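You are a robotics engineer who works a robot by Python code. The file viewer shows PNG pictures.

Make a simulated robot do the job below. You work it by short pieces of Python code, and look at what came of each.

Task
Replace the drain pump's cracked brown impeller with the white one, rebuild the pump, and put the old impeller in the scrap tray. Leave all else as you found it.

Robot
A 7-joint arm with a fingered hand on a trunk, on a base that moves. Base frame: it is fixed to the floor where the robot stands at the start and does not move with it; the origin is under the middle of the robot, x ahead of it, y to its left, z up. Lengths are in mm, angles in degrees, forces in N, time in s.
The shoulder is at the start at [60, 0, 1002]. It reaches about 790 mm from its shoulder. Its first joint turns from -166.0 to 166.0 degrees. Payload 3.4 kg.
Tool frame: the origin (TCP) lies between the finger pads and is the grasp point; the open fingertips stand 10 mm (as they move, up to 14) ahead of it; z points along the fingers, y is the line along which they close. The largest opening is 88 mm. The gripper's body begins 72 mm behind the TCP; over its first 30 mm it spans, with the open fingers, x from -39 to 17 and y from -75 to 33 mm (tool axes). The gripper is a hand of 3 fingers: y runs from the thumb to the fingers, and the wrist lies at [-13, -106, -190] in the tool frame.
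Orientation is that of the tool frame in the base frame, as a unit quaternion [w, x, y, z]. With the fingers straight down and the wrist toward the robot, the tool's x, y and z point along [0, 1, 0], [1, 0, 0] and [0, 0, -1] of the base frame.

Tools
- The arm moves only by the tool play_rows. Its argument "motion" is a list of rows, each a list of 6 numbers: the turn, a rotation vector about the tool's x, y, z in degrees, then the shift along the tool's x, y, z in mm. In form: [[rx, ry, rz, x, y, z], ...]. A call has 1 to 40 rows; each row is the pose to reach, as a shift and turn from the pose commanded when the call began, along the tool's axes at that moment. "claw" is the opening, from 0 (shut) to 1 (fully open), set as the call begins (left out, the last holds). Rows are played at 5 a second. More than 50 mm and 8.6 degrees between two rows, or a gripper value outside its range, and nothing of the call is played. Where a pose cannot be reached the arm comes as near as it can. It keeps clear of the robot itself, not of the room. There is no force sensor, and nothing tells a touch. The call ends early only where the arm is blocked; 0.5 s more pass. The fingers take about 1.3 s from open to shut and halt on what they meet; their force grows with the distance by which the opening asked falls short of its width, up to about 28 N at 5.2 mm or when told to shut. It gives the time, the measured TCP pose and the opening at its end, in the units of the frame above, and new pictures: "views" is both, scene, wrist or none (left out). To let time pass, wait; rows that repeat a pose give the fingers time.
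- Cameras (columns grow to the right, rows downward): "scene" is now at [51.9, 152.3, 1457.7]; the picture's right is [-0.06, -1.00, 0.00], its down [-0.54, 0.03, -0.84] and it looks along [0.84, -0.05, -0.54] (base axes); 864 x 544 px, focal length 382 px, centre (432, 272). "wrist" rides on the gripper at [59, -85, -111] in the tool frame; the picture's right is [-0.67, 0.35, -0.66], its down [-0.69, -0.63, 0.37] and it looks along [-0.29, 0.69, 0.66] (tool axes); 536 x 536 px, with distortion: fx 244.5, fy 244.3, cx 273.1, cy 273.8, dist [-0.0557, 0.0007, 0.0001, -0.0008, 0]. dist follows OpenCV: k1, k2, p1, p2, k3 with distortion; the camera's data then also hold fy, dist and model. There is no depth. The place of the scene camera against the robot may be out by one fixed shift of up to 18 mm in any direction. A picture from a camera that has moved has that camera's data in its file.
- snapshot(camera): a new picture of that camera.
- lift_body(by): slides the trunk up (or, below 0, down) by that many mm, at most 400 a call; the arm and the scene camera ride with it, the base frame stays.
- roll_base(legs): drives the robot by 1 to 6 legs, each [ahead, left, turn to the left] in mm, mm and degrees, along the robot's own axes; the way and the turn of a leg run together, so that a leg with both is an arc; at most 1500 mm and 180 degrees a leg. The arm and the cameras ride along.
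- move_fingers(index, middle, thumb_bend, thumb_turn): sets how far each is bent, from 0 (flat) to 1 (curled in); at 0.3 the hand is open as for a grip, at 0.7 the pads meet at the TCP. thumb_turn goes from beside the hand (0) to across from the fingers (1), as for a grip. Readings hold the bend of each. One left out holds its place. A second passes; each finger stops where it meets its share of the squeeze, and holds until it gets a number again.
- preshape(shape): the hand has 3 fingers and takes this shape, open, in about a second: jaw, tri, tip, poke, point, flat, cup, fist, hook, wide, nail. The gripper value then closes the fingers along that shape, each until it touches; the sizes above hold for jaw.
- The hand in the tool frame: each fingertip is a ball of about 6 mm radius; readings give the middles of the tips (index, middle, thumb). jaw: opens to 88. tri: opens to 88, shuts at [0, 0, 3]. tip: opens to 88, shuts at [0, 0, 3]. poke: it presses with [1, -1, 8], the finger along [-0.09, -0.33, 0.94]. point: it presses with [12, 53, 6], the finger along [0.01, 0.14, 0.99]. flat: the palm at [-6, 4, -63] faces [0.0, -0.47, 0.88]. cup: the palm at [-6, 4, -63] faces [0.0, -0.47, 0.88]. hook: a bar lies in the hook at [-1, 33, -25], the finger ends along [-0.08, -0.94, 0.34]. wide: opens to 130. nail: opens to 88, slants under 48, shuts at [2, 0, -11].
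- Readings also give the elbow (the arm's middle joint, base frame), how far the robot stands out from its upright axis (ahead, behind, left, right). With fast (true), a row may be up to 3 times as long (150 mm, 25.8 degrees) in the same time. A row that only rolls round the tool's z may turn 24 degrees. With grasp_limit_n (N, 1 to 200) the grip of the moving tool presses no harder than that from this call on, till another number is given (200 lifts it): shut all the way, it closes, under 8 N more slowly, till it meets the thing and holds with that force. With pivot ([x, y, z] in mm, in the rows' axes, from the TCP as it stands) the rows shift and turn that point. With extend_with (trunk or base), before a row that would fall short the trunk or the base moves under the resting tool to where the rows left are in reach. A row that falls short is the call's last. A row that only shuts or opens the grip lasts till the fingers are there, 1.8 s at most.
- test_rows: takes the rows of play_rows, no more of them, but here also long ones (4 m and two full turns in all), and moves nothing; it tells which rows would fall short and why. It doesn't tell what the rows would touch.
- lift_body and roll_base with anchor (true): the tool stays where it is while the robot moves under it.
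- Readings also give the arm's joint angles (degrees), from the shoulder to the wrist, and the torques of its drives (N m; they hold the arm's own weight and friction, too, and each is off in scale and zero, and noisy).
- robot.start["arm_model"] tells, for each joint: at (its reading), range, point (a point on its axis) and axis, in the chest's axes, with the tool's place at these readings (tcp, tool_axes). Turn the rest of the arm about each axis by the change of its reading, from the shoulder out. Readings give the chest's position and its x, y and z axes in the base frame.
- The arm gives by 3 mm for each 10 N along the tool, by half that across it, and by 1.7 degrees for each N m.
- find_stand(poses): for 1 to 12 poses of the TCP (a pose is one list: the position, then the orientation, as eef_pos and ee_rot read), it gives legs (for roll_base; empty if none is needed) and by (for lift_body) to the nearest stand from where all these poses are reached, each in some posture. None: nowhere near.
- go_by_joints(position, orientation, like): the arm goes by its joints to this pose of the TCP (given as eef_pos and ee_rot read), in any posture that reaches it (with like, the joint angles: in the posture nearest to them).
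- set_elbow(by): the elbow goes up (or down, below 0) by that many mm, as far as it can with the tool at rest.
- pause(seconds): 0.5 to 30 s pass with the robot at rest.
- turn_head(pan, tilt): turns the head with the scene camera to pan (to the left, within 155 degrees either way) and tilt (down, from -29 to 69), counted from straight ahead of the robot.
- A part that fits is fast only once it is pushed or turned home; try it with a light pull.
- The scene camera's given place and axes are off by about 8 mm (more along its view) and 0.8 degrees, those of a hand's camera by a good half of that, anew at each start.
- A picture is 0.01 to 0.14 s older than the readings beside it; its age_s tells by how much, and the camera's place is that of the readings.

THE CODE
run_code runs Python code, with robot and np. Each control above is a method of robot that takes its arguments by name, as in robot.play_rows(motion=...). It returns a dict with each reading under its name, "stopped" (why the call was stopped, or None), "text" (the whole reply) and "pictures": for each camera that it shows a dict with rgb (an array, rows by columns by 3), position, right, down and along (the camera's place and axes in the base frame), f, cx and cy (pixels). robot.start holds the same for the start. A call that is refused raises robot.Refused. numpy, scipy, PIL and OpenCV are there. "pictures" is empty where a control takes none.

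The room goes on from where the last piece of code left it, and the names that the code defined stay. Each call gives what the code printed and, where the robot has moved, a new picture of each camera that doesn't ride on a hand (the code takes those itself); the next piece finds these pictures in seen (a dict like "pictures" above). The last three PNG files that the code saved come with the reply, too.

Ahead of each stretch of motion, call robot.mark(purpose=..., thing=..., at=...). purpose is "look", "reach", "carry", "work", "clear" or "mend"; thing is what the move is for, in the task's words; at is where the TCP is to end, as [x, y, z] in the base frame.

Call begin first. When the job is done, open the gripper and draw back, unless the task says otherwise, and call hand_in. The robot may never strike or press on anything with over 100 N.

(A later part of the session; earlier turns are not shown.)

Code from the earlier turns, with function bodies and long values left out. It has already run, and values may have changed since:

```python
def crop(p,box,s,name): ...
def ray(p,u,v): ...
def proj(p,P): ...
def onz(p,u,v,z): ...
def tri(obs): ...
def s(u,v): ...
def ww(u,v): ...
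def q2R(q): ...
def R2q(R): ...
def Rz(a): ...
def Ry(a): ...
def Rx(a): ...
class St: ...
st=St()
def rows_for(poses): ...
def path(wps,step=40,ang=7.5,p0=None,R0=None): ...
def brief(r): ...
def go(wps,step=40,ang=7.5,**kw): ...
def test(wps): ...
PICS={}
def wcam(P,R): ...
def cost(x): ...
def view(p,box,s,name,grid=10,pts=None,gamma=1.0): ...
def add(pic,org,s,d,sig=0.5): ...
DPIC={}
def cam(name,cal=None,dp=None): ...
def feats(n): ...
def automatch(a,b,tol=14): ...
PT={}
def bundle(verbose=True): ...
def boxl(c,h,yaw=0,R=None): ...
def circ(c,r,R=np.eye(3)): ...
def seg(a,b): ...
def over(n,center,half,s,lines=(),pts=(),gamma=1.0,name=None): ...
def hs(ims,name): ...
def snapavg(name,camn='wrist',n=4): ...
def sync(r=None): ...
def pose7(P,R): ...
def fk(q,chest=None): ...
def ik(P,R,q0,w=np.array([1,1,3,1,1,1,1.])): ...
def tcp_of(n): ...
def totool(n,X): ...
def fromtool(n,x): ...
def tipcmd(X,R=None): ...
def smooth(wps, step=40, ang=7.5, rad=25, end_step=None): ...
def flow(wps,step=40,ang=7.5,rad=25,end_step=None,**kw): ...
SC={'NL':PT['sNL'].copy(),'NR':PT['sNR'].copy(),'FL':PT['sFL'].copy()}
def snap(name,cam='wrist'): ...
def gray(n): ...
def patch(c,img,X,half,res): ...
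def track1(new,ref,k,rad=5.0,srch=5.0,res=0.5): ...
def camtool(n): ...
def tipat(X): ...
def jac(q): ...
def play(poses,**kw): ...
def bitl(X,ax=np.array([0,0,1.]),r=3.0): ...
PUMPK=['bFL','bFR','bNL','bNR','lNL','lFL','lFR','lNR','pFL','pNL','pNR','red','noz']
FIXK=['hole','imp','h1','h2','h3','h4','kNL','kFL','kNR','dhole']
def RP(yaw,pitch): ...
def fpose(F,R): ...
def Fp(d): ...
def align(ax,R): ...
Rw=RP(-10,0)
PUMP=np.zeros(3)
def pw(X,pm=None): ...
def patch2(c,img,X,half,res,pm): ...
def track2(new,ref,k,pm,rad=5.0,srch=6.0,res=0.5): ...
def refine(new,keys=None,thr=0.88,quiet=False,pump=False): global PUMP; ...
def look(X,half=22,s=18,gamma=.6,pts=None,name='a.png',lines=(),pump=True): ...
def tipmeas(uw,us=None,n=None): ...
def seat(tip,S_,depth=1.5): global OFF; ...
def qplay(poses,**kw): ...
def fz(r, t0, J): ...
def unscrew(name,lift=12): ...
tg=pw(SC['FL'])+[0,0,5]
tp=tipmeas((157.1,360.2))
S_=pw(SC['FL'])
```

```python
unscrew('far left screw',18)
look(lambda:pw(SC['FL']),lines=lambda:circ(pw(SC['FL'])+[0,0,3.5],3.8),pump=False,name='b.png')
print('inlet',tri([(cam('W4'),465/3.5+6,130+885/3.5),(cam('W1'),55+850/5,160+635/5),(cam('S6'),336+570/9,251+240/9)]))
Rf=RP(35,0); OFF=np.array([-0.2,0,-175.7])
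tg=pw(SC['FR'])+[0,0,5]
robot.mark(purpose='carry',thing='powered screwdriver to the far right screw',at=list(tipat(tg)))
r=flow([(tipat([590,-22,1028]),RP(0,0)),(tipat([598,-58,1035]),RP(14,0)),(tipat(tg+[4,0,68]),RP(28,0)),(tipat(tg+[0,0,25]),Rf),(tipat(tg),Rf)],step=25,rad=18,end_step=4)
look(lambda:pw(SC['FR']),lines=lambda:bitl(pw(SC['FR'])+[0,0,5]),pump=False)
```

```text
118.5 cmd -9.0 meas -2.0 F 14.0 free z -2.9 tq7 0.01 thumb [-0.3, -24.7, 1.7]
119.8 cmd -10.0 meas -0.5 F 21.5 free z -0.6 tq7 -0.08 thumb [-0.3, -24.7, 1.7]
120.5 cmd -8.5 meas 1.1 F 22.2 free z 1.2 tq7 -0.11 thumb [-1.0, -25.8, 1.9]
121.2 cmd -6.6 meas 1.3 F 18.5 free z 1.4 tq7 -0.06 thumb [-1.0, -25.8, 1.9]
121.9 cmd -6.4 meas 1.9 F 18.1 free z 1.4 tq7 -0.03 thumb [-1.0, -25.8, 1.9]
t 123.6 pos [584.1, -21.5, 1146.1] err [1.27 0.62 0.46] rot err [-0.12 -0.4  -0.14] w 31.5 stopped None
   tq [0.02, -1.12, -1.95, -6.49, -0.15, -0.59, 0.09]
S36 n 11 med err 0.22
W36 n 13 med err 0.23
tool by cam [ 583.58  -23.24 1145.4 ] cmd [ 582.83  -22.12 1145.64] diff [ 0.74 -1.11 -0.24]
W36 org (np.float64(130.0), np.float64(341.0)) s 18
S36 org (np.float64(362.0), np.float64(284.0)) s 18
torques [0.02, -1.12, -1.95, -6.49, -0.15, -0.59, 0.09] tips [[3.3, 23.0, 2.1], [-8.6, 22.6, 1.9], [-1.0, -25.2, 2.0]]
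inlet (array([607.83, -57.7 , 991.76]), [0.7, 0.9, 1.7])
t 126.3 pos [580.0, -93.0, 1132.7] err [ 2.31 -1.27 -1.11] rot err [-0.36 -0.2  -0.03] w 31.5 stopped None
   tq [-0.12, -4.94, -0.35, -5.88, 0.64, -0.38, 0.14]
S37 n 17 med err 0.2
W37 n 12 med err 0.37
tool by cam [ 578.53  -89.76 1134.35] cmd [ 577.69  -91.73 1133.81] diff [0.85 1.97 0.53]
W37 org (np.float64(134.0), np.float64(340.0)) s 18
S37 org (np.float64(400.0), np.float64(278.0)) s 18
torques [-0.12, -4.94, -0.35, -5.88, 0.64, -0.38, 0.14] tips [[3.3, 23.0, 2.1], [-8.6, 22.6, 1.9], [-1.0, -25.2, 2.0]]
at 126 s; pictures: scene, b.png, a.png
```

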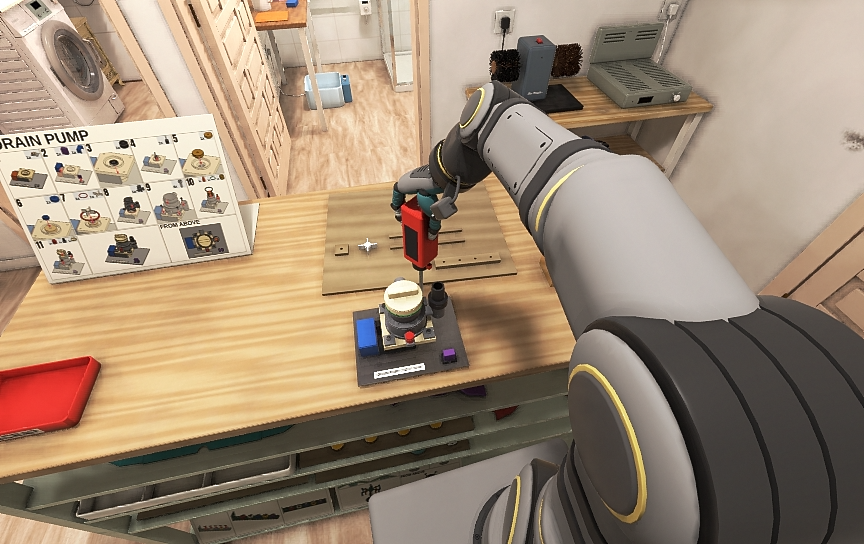

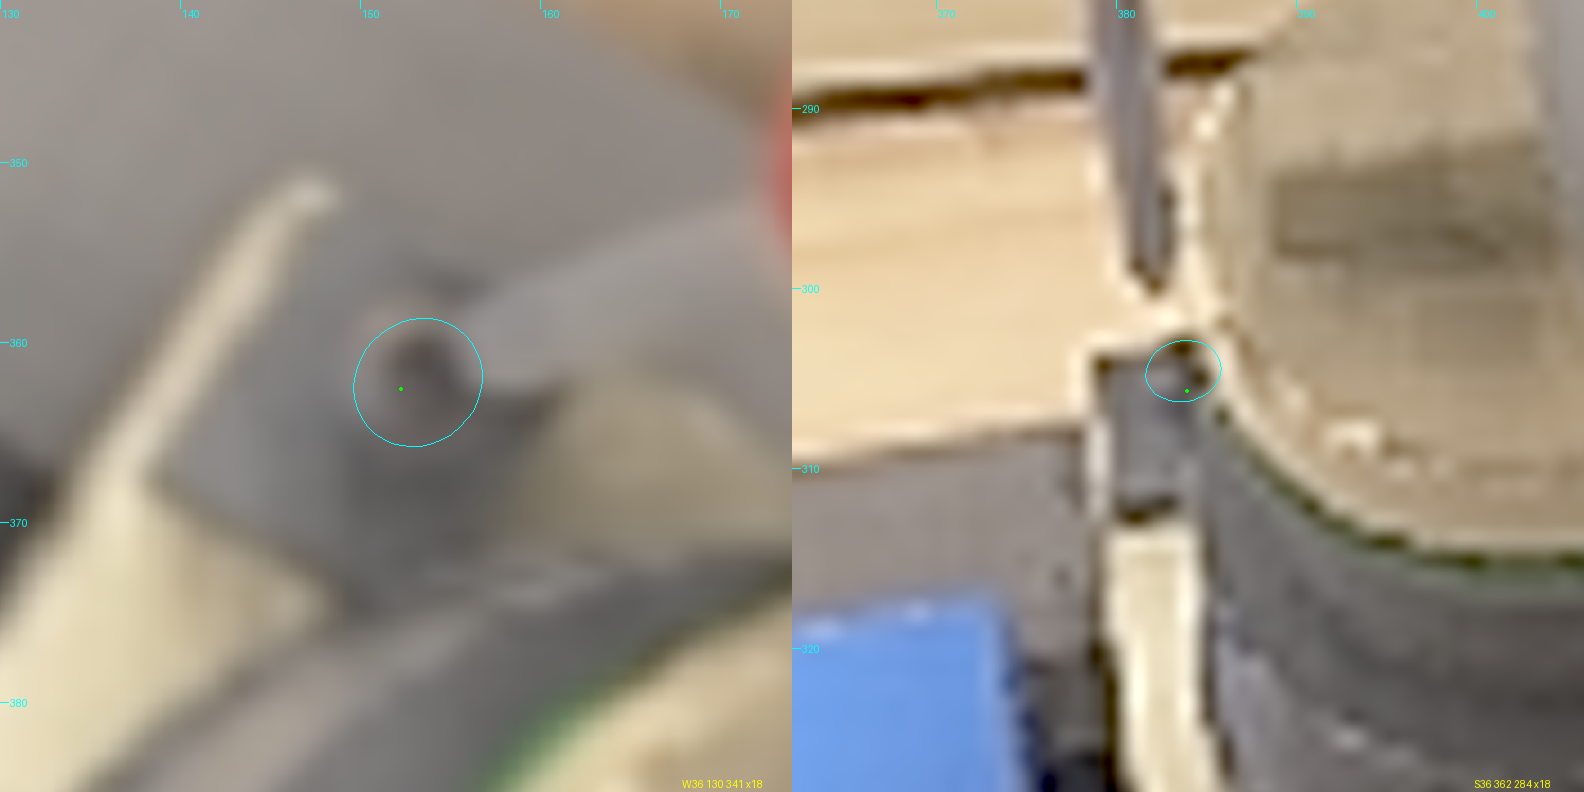

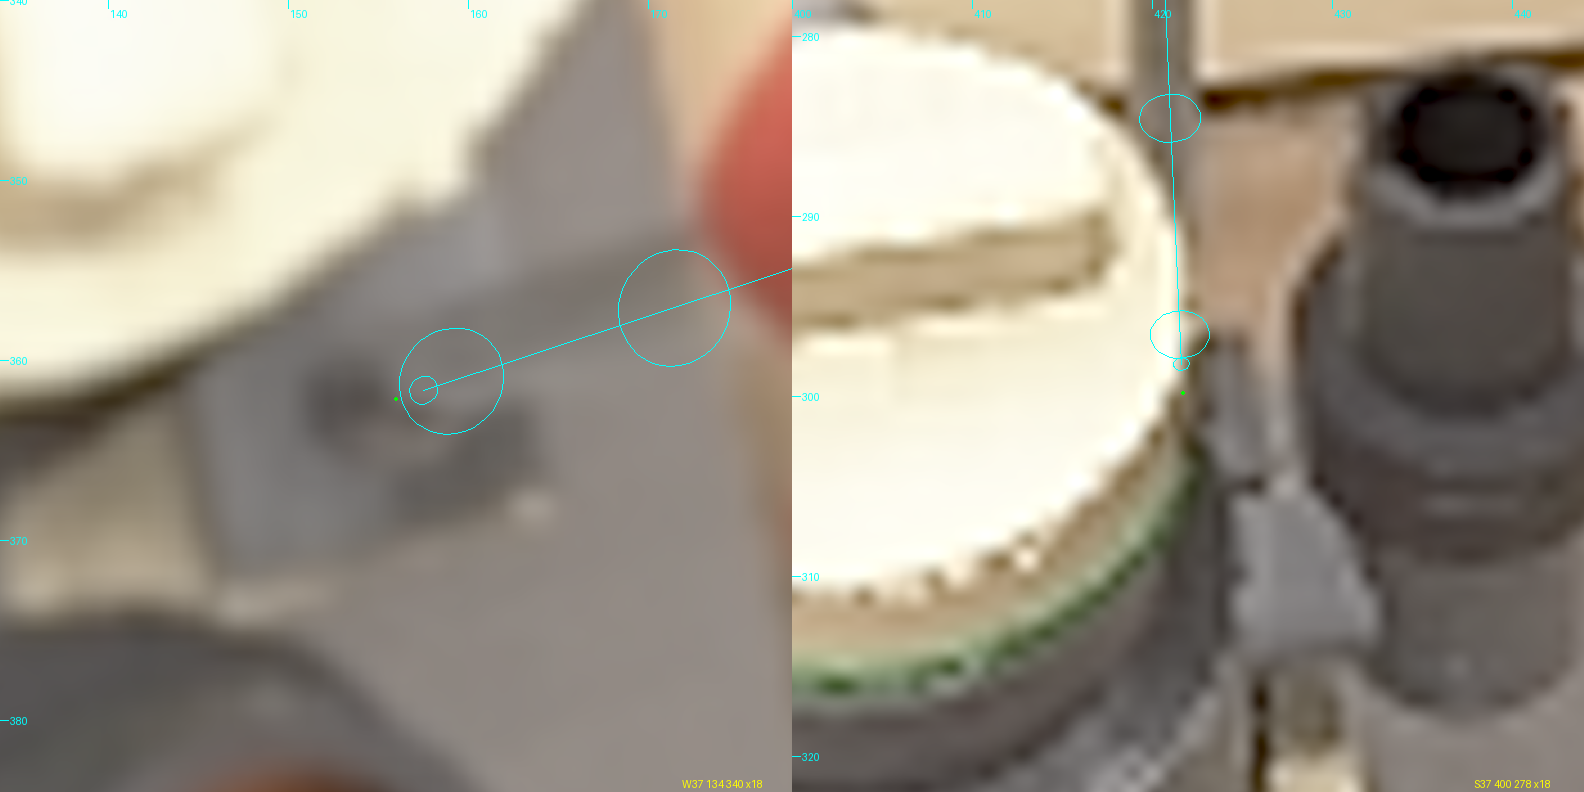

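```python
def overc(n,X,half,s,lines=(),pts=(),lo=30,hi=130):
    PICS['_t']=dict(PICS[n]); PICS['_t']['rgb']=np.clip((np.asarray(PICS[n]['rgb'],float)-lo)/(hi-lo),0,1)*255
    if n in DPIC: DPIC['_t']=DPIC[n]
    else: DPIC.pop('_t',None)
    return over('_t',X,half,s,lines,pts)
snapavg('W37b',n=16); DPIC['W37b']=DPIC['W37']
PYAW=-3.47
def earl(k,pm=None):
    pm=PUMP if pm is None else pm
    c=pw(SC[k],pm); return boxl(c-[0,0,3],(8,8,0),PYAW+pm[2])[:8]+circ(c-[0,0,1],4)
hs([overc('W37b',pw(SC['FR']),16,25,lo=20,hi=110),overc('W37b',pw(SC['FR']),16,25,earl('FR'),[pw(SC['FR'])],lo=20,hi=110)],'a.png')
z3=np.zeros(3)
hs([overc('W4',SC['FR'],16,14,earl('FR',z3),[SC['FR']]),overc('W5',SC['FR'],16,14,earl('FR',z3),[SC['FR']]),overc('W5',SC['FL'],16,14,earl('FL',z3),[SC['FL']]),overc('W31',pw(SC['NL']),16,14,earl('NL'),[pw(SC['NL'])])],'b.png')
over('W37',[150,330],(140,140),4,pts=[pw(PT[k]) for k in PUMPK]+[pw(SC[k]) for k in SC]+[PT[k] for k in FIXK],name='c.png');
```

```text
_t org (np.float64(140.0), np.float64(346.0)) s 25
_t org (np.float64(140.0), np.float64(346.0)) s 25
_t org (np.float64(122.0), np.float64(418.0)) s 14
_t org (np.float64(114.0), np.float64(408.0)) s 14
_t org (np.float64(50.0), np.float64(359.0)) s 14
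_t org (np.float64(140.0), np.float64(345.0)) s 14
W37 org (np.int64(10), np.int64(190)) s 4
at 126 s; pictures: a.png, b.png, c.png
```

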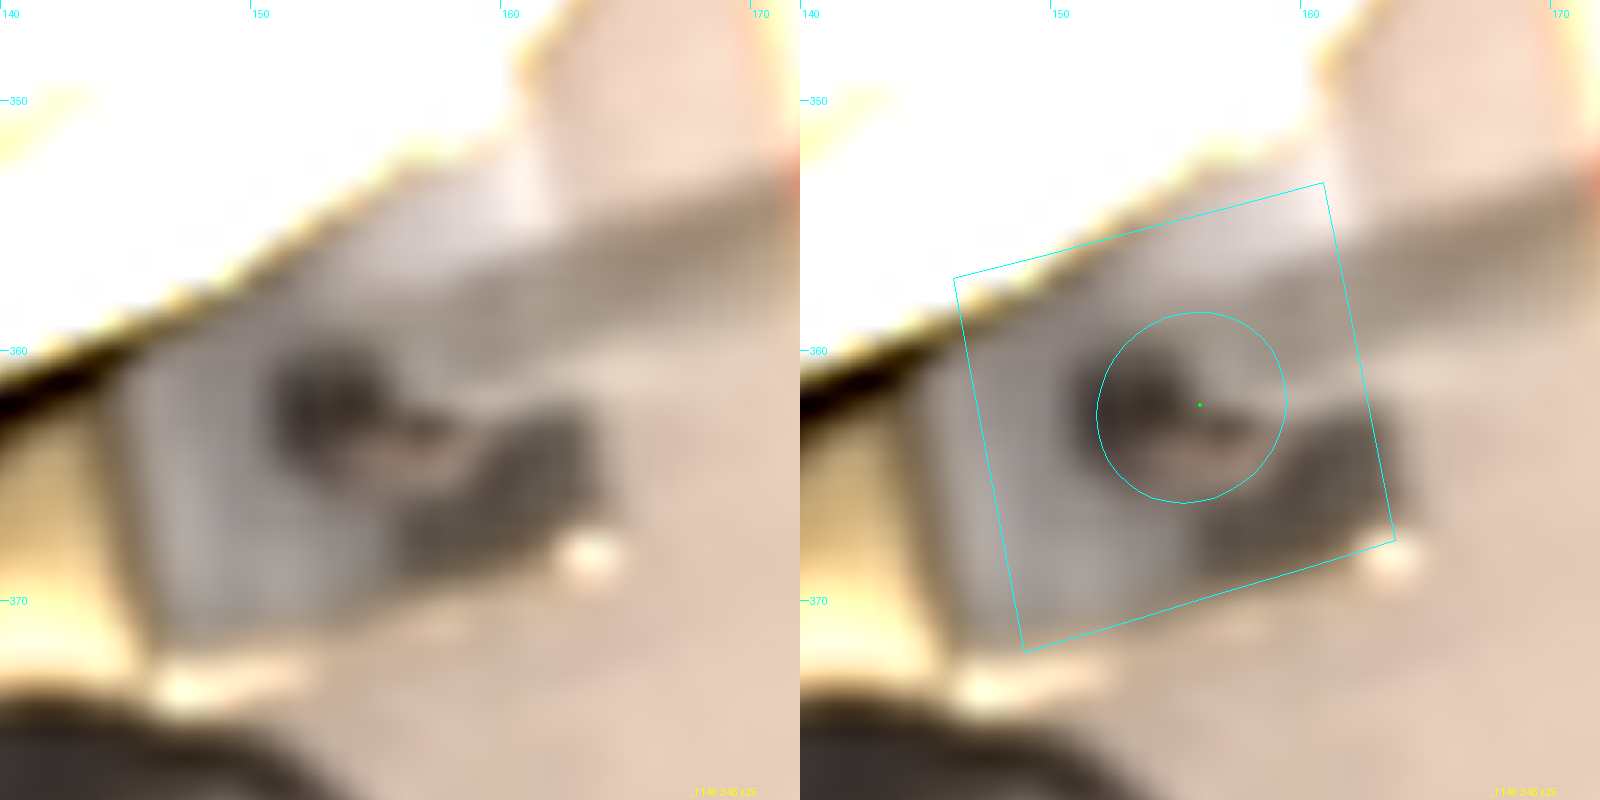

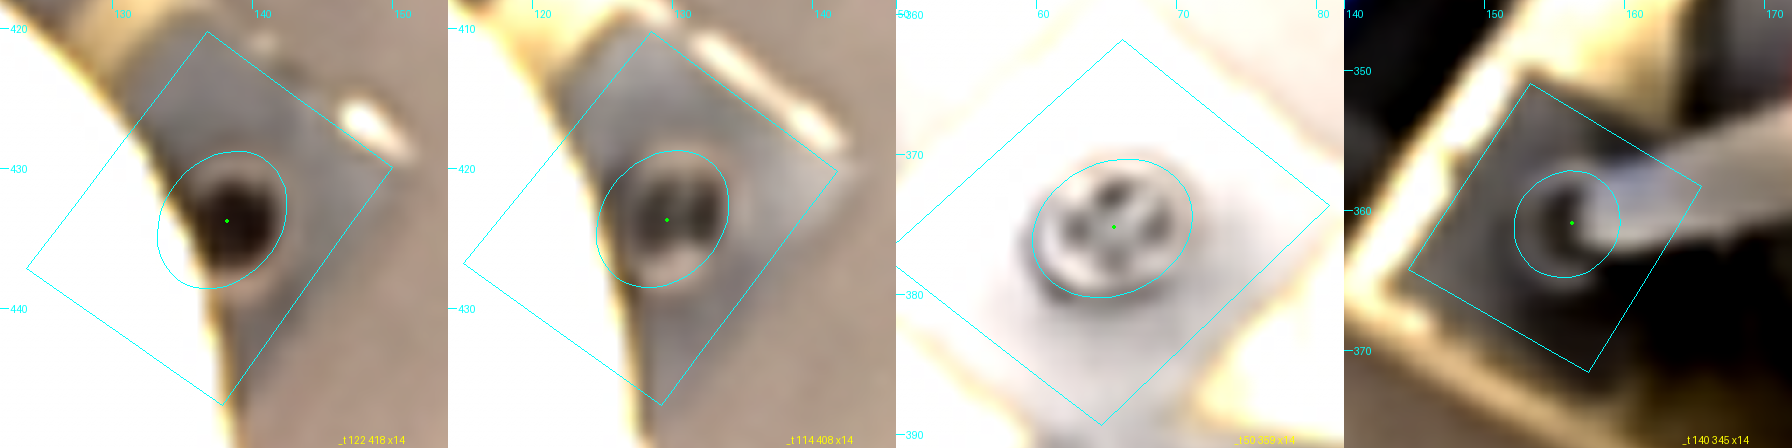

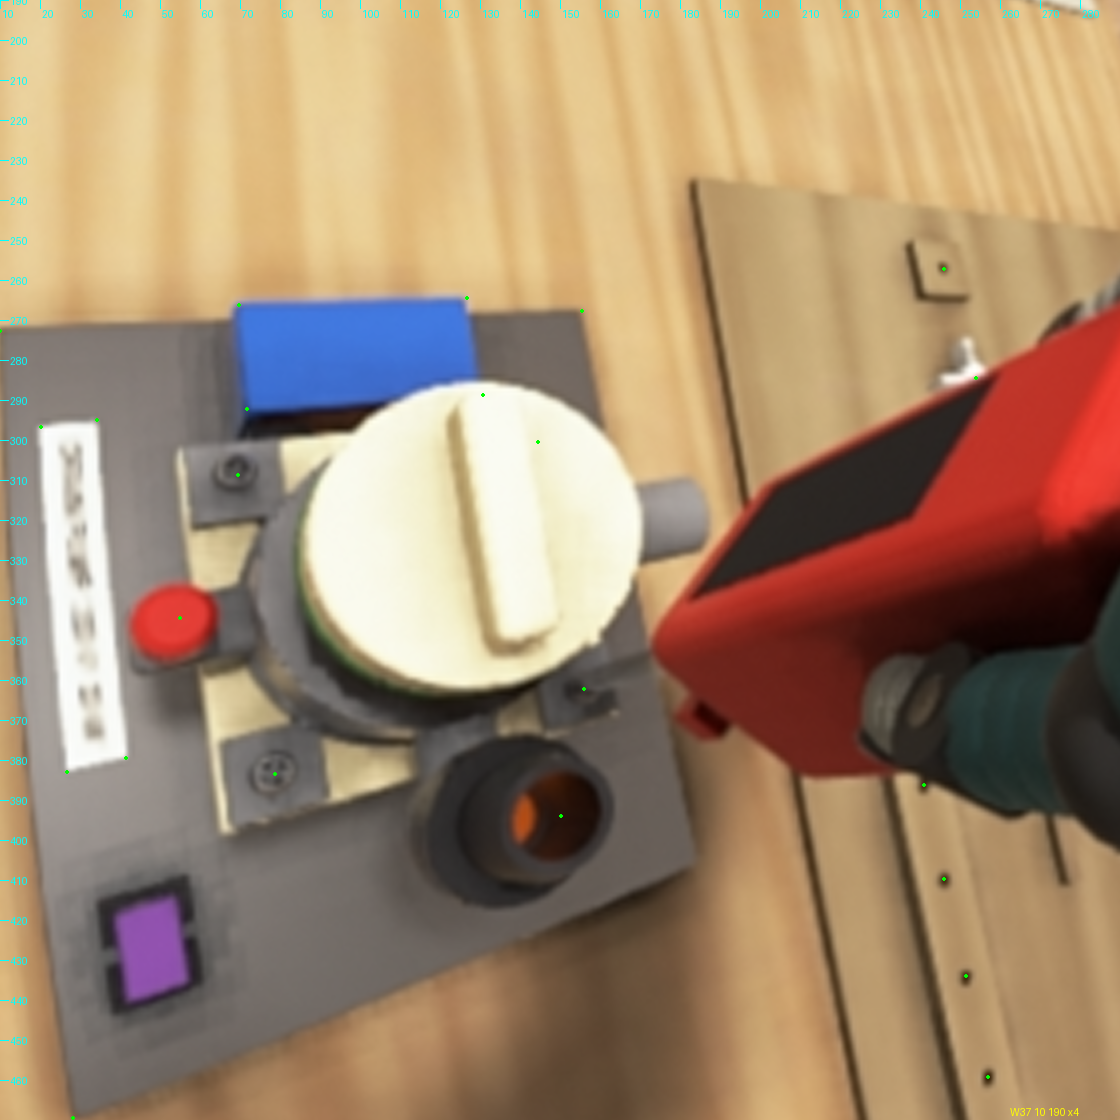

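```python
tp=tipmeas((156.8,360.1),n=37)
S_=onz(cam('W37'),155.5,362.1,SC['FR'][2]); print(S_,pw(SC['FR']))
robot.mark(purpose='work',thing='far right screw',at=list(st.p+S_-tp))
seat(tp,S_)
w_,s_=look(lambda:pw(SC['FR']),pump=False,name=None)
hs([overc(w_,S_,20,20,lo=20,hi=120),overc(w_,S_,20,20,bitl(S_),[S_],lo=20,hi=120)],'a.png')
```

```text
tip [577.12 -89.89 958.38]
[577.02 -91.46 953.11] [577.49 -91.73 953.11]
corr [-0.1  -1.58] h 5.26649618802162
t 127.5 pos [579.6, -93.6, 1128.5] err [ 2.01 -0.3   1.45] rot err [-0.16 -0.3  -0.03] w 31.5 stopped None
   tq [-0.02, -4.23, -0.81, -5.37, 0.56, -0.25, 0.06]
S38 n 17 med err 0.2
W38 n 12 med err 0.35
tool by cam [ 577.78  -91.34 1128.36] cmd [ 577.59  -93.3  1127.05] diff [0.19 1.97 1.31]
W38 org (np.float64(136.0), np.float64(338.0)) s 18
S38 org (np.float64(400.0), np.float64(278.0)) s 18
torques [-0.02, -4.23, -0.81, -5.37, 0.56, -0.25, 0.06] tips [[3.3, 23.0, 2.1], [-8.6, 22.6, 1.9], [-1.0, -25.2, 2.0]]
_t org (np.float64(137.0), np.float64(340.0)) s 20
_t org (np.float64(137.0), np.float64(340.0)) s 20
at 127 s; pictures: scene, a.png
```

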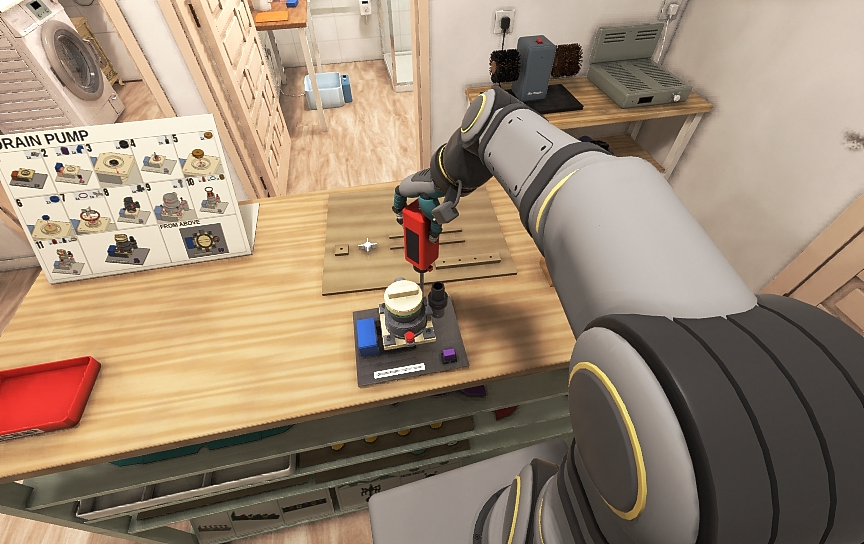

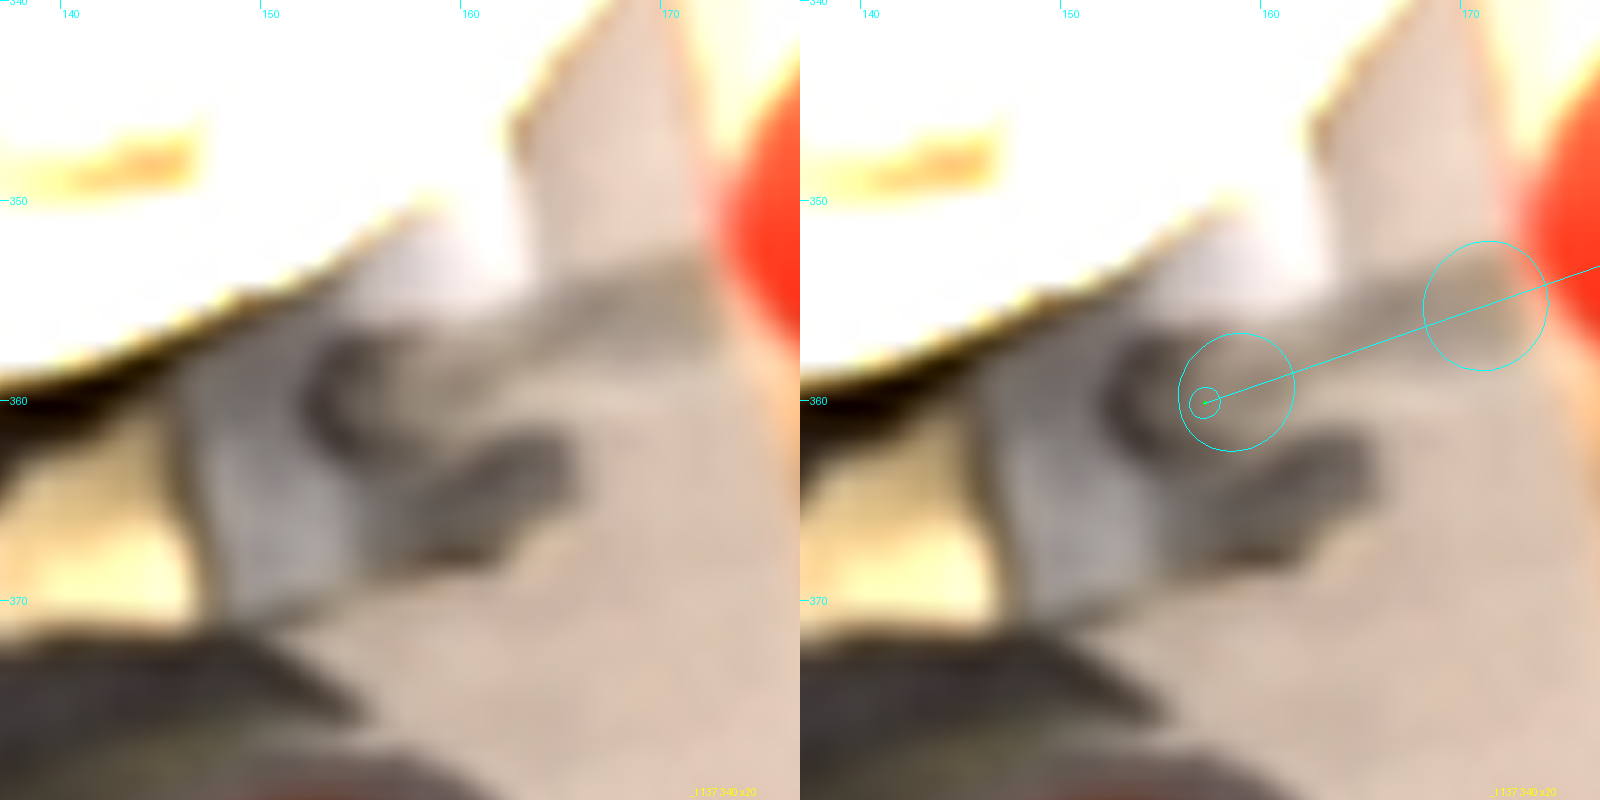

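```python
unscrew('far right screw',22)
w_,s_=look(lambda:pw(SC['FR']),pump=True,name=None)
hs([overc(w_,S_,20,20,lo=20,hi=120),overc(w_,S_,20,20,circ(S_+[0,0,4],3.8),[S_],lo=20,hi=120)],'b.png')
Rw=RP(-8,0); OFF=np.array([0.6,0.3,-175.7]); DH=np.array([617.2,-428.9,953.5])
robot.mark(purpose='carry',thing='powered screwdriver back to its block',at=list(tipat(DH+[0,0,6])))
r=flow([(tipat([582,-96,1000]),Rf),(tipat([610,-190,1005]),RP(20,0)),(tipat([617,-380,995]),Rw),(tipat(DH+[0,0,30]),Rw),(tipat(DH+[0,0,6]),Rw)],end_step=6)
look(DH,lines=bitl(DH+[0,0,6])+circ(DH,4.5),gamma=1)
```

```text
128.4 cmd -9.0 meas -0.6 F 18.3 free z -1.0 tq7 0.0 thumb [-1.0, -25.2, 2.0]
129.1 cmd -8.9 meas 1.7 F 21.5 free z 0.5 tq7 -0.02 thumb [-1.0, -25.2, 2.0]
130.0 cmd -7.4 meas 2.2 F 20.2 free z 1.4 tq7 -0.04 thumb [-0.4, -25.9, 2.0]
130.7 cmd -6.4 meas 2.3 F 18.5 free z 1.7 tq7 -0.01 thumb [-0.4, -25.9, 2.0]
131.4 cmd -6.2 meas 2.4 F 18.5 free z 1.9 tq7 -0.04 thumb [-0.4, -25.9, 2.0]
t 133.2 pos [578.5, -92.7, 1148.9] err [ 0.91  0.6  -0.15] rot err [-0.41 -0.3  -0.03] w 31.3 stopped None
   tq [0.06, -4.73, -0.75, -6.15, 0.66, -0.29, 0.11]
S39 n 17 med err 0.24
PUMP [-1.5   0.82 -1.08]
W39 n 11 med err 0.3
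tool by cam [ 578.    -91.17 1148.9 ] cmd [ 577.59  -93.3  1149.05] diff [ 0.41  2.13 -0.15]
W39 org (np.float64(130.0), np.float64(341.0)) s 18
S39 org (np.float64(400.0), np.float64(278.0)) s 18
torques [0.06, -4.73, -0.75, -6.15, 0.66, -0.29, 0.11] tips [[4.3, 23.8, 2.6], [-8.6, 22.6, 1.9], [-0.9, -25.1, 2.1]]
_t org (np.float64(131.0), np.float64(342.0)) s 20
_t org (np.float64(131.0), np.float64(342.0)) s 20
t 137.0 pos [617.0, -429.6, 1136.2] err [ 0.4 -0.4  1. ] rot err [-0.02 -0.32  0.13] w 31.3 stopped None
   tq [0.09, -10.58, 0.42, -5.96, 0.56, -0.53, 0.08]
S40 n 19 med err 0.18
PUMP [-1.43  0.94 -0.94]
W40 n 6 med err 0.26
tool by cam [ 616.57 -428.99 1136.92] cmd [ 616.6 -429.2 1135.2] diff [-0.03  0.21  1.72]
W40 org (np.float64(134.0), np.float64(338.0)) s 18
S40 org (np.float64(553.0), np.float64(227.0)) s 18
torques [0.09, -10.58, 0.42, -5.96, 0.56, -0.53, 0.08] tips [[2.7, 21.5, 2.8], [-8.6, 22.6, 1.9], [-0.9, -25.1, 2.1]]
at 137 s; pictures: scene, b.png, a.png
```

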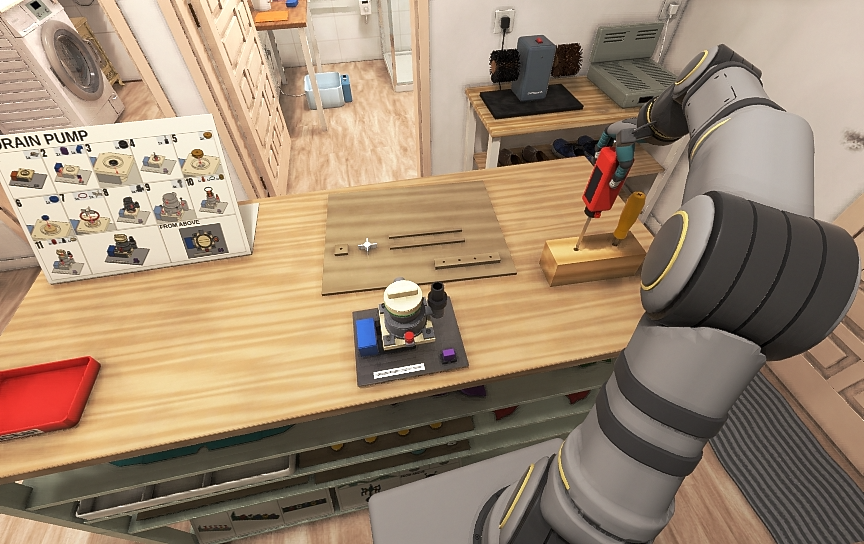

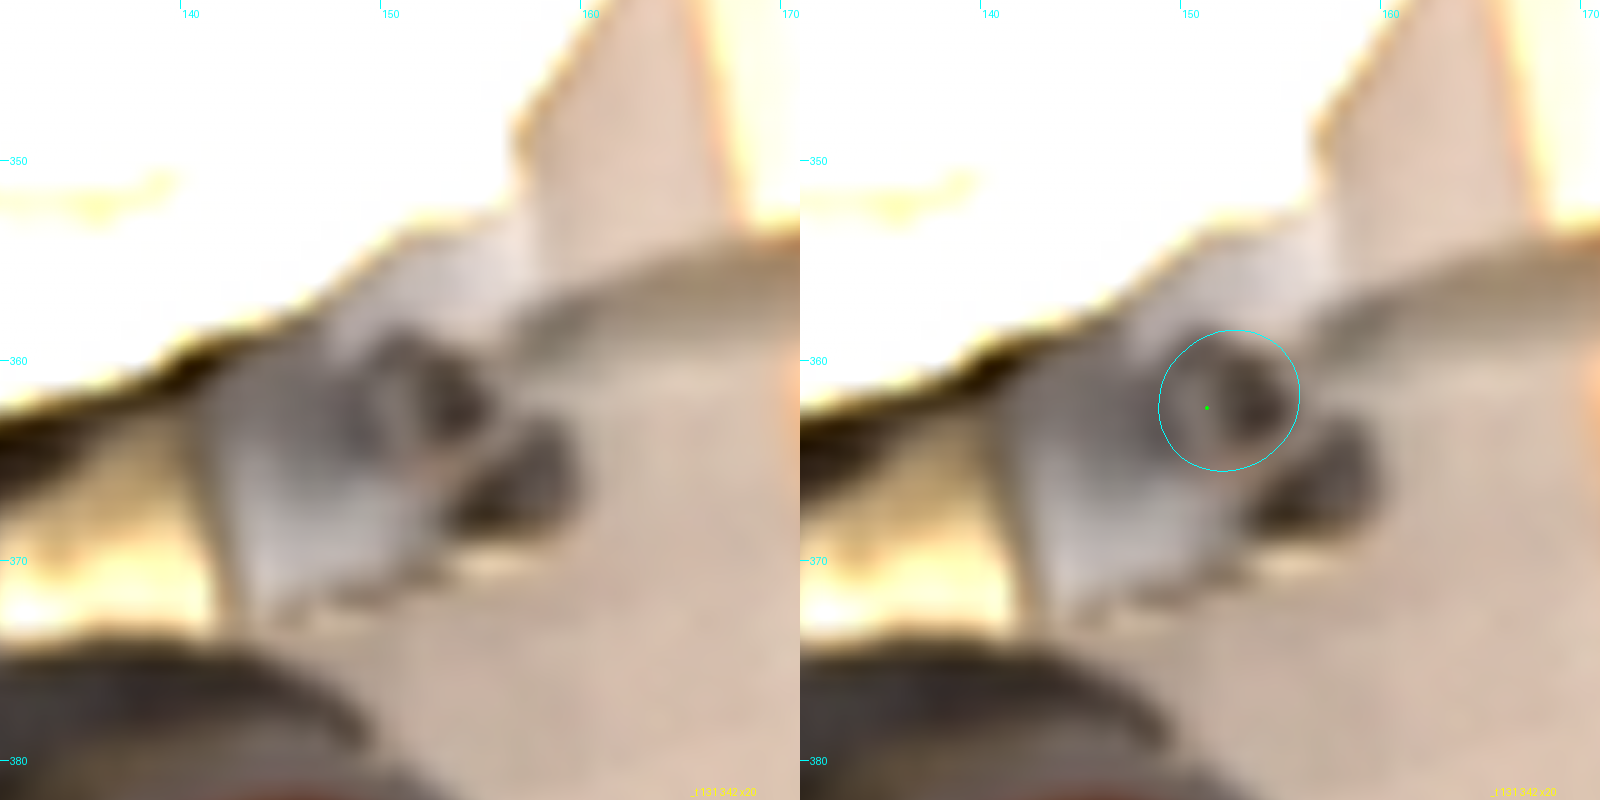

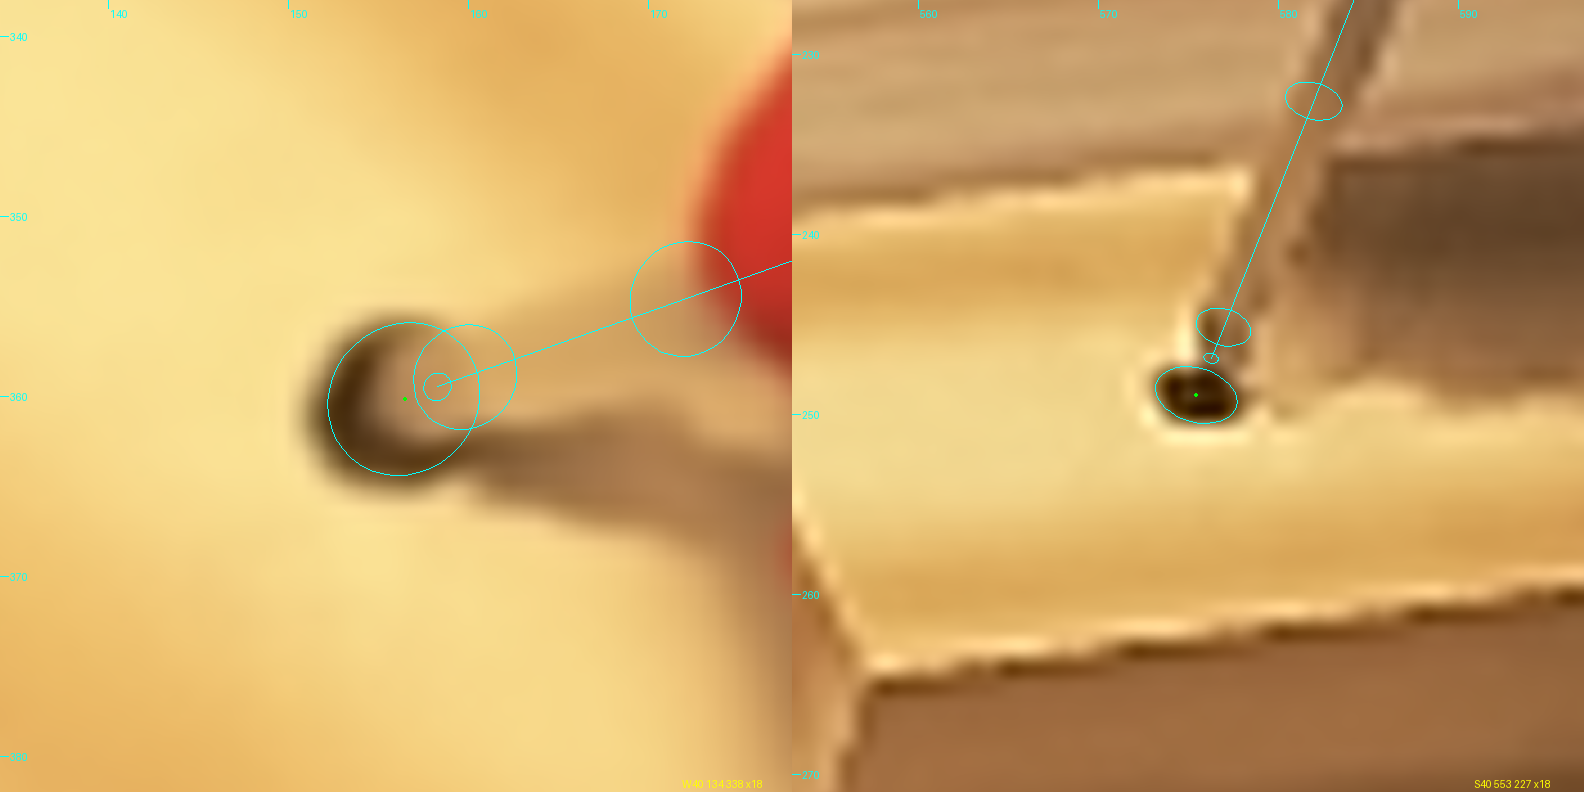

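```python
P0=st.p.copy(); P1=P0+[0.8,-0.8,0]; PE=np.array([617.2,-429.6,1064.])
robot.mark(purpose='carry',thing='powered screwdriver into its block',at=list(PE))
r=play([(P1-[0,0,3],Rw),(P1-[0,0,8],Rw),(P1-[0,0,15],Rw)]+path([(PE+[0,0,6],Rw,14),(PE,Rw,4)],p0=P1-[0,0,15],R0=Rw))
for nm,a,b in [('r1L',(205,588),(502,412)),('r1R',(505,885),(1031,438)),('r2L',(292,535),(495,350)),('r2R',(565,818),(1004,375))]:
    print(nm,tri([(cam('W6'),a[0]/3.5,130+a[1]/3.5),(cam('S3'),440+b[0]/7,250+(b[1]-4)/7)]))
print('board',tri([(cam('W4'),233/3.5,130+411/3.5),(cam('S3'),440+47/7,250+614/7),(cam('W2'),105+363/4,210+327/4)]))
C0=(SC['NL']+SC['FR'])/2; C0[2]=0; print(C0)
L=circ(C0+[0,0,1026],31)+circ(C0+[0,0,1012],31)+circ(C0+[0,0,981],27)+circ(C0+[0,0,979],36.5)+circ(C0+[0,0,948],37)
hs([over(n,C0+[0,0,985],60,5,L,gamma=.7) for n in ('S3','W2','W0')],'a.png')
hs([over(n,C0+[0,0,985],60,5,gamma=.7) for n in ('S3','W2','W0')],'b.png')
```

```text
t 139.3 pos [620.2, -431.1, 1065.9] err [ 3.  -1.5  1.9] rot err [-0.02 -0.32  0.13] w 31.3 stopped None
   tq [0.12, -8.93, 0.14, -4.82, 0.31, -0.16, 0.06]
r1L (array([785.52, -68.09, 894.65]), [0.8, 0.8])
r1R (array([ 761.7 , -240.68,  896.22]), [0.7, 0.7])
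r2L (array([822.84, -73.25, 893.81]), [0.0, 0.0])
r2R (array([ 797.93, -244.94,  895.5 ]), [1.3, 1.3])
board (array([696.39,  95.47, 888.31]), [0.2, 0.4, 0.5])
[547.11 -55.09   0.  ]
S3 org (np.float64(481.0), np.float64(291.0)) s 5
W2 org (np.float64(204.0), np.float64(389.0)) s 5
W0 org (np.float64(152.0), np.float64(187.0)) s 5
S3 org (np.float64(481.0), np.float64(291.0)) s 5
W2 org (np.float64(204.0), np.float64(389.0)) s 5
W0 org (np.float64(152.0), np.float64(187.0)) s 5
at 139 s; pictures: scene, a.png, b.png
```

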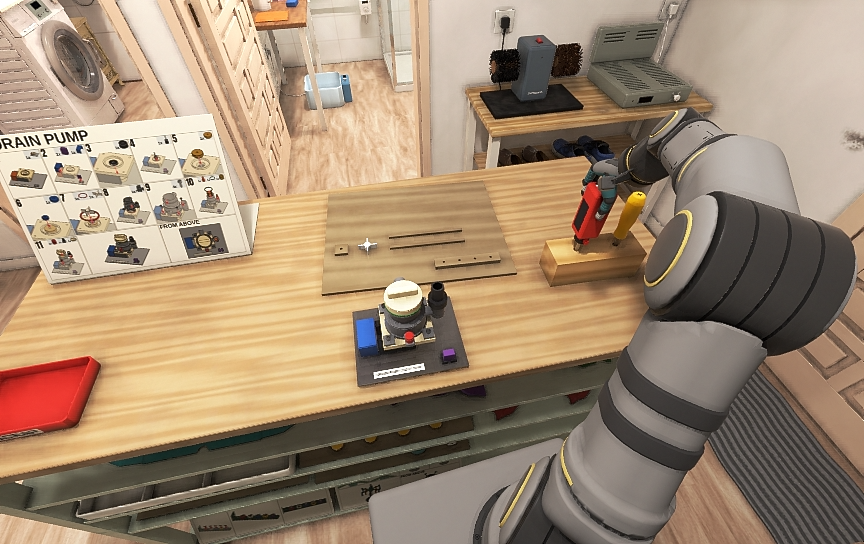

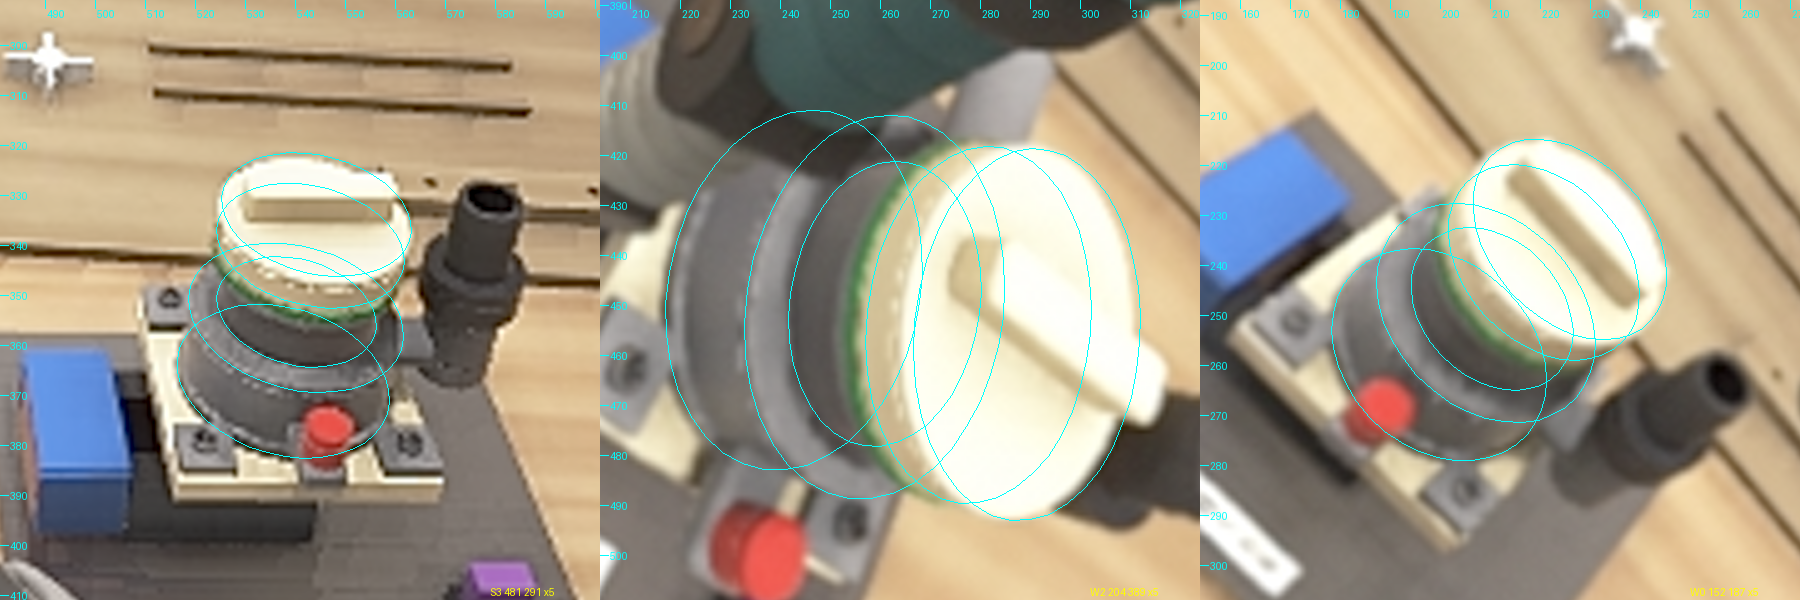

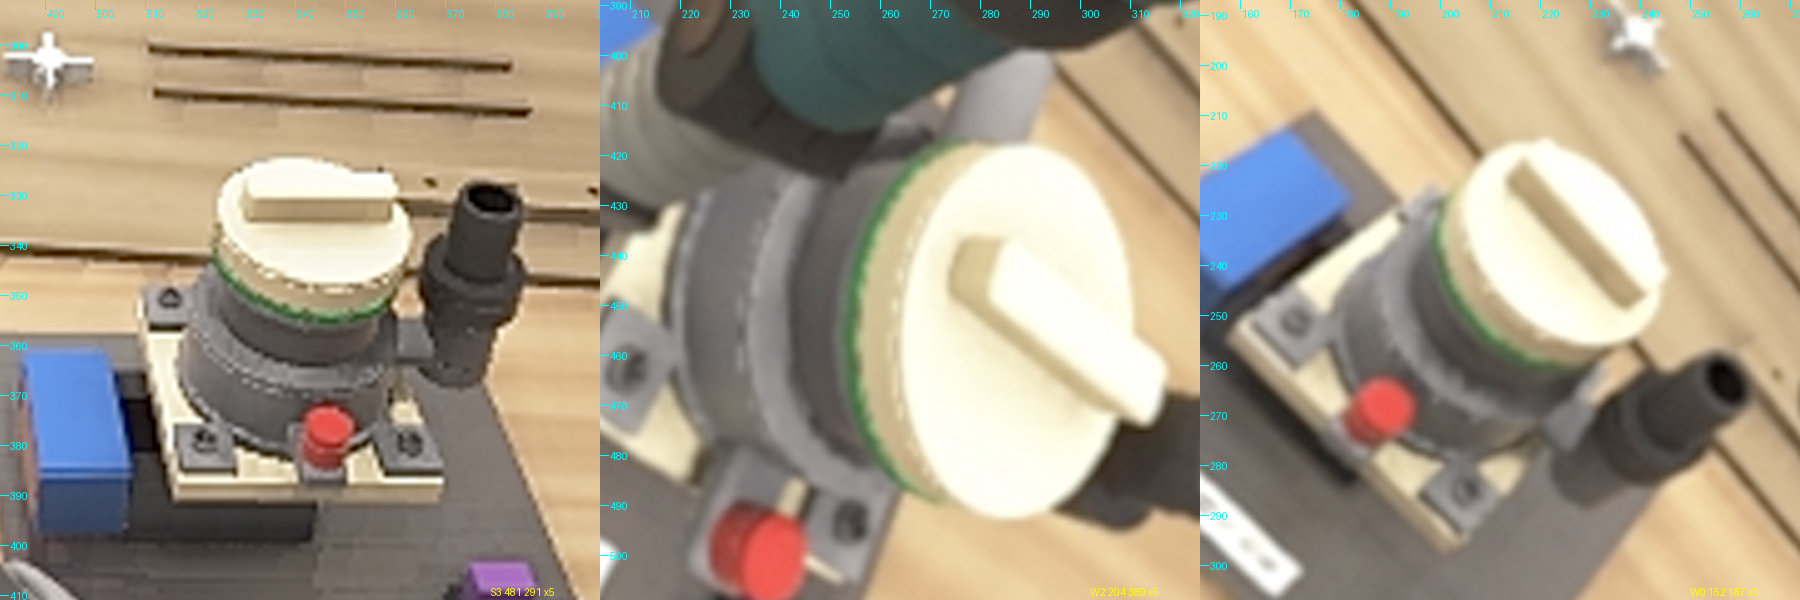

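```python
Rh=RP(35,0); HC=pw(C0)
PGH=HC+[0,0,996]-Rh@[-1.5,0.5,0]-[0.7,0.7,0.8]
q=np.array(st.last['joint angles'])
for P,R in [(PGH+[0,0,75],Rh),(PGH,Rh),([792,-150,1000],RP(31,0)),([792,-150,944],RP(31,0))]: print(ik(np.array(P),R,q))
robot.mark(purpose='clear',thing='powered screwdriver',at=list(st.p+[0,0,70]))
r=play([(st.p,Rw)],claw=0.85)
robot.mark(purpose='reach',thing='pump housing',at=list(PGH))
r=flow([(st.p+[0,0,75],Rw),(np.array([590,-330,1140.]),RP(2,0)),(PGH+[0,-30,110],Rh),(PGH+[0,0,62],Rh)],rad=30,claw=1.0); print(r['joint angles'])
w_,s_=look(HC+[0,0,985],half=70,s=5.5,gamma=.7,lines=circ(HC+[0,0,1022],31),pts=[pw(SC[k])+[0,0,4] for k in SC])
```

```text
(array([ 16.85, -11.02,  16.64, 126.3 ,  38.81,  38.76, -59.98]), np.float64(0.00289664922525331), array([ 169.7 , -116.75, 1364.08]))
(array([ 16.09,  -2.29,  17.17, 133.31,  52.01,  25.97, -76.89]), np.float64(0.005627841694505774), array([ 207.86, -127.68, 1363.67]))
(array([ 16.56,  51.24,  14.77,  55.21,  16.43,  46.73, -49.53]), np.float64(0.0037210419156261535), array([ 400.52, -186.61, 1239.15]))
(array([ 17.07,  55.44,  15.12,  58.63,  18.28,  39.93, -53.8 ]), np.float64(0.002946966512061374), array([ 409.07, -191.09, 1222.43]))
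t 140.7 pos [619.1, -430.0, 1064.9] err [ 1.9 -0.4  0.9] rot err [-0.02 -0.32  0.13] w 75.7 stopped None
   tq [-0.17, -8.94, 0.27, -4.94, 0.33, -0.23, 0.05]
t 144.6 pos [545.2, -54.5, 1056.2] err [ 1.49 -0.59 -1.  ] rot err [-0.06 -0.36  0.13] w 86.8 stopped None
   tq [0.15, -2.27, -0.87, -4.8, 0.31, -0.16, 0.06]
[34.8, -10.8, 33.4, 127.5, 45.7, 38.2, -66.5]
S41 n 13 med err 0.21
PUMP [-1.35  0.83 -0.89]
W41 n 14 med err 0.39
tool by cam [ 544.65  -51.48 1056.44] cmd [ 543.71  -53.91 1057.2 ] diff [ 0.94  2.43 -0.76]
W41 org (np.float64(135.0), np.float64(277.0)) s 5.5
S41 org (np.float64(335.0), np.float64(238.0)) s 5.5
torques [0.15, -2.27, -0.87, -4.8, 0.31, -0.16, 0.06] tips [[4.7, 48.1, 3.2], [-10.1, 49.6, 3.7], [0.6, -49.8, 0.9]]
at 145 s; pictures: scene, a.png
```

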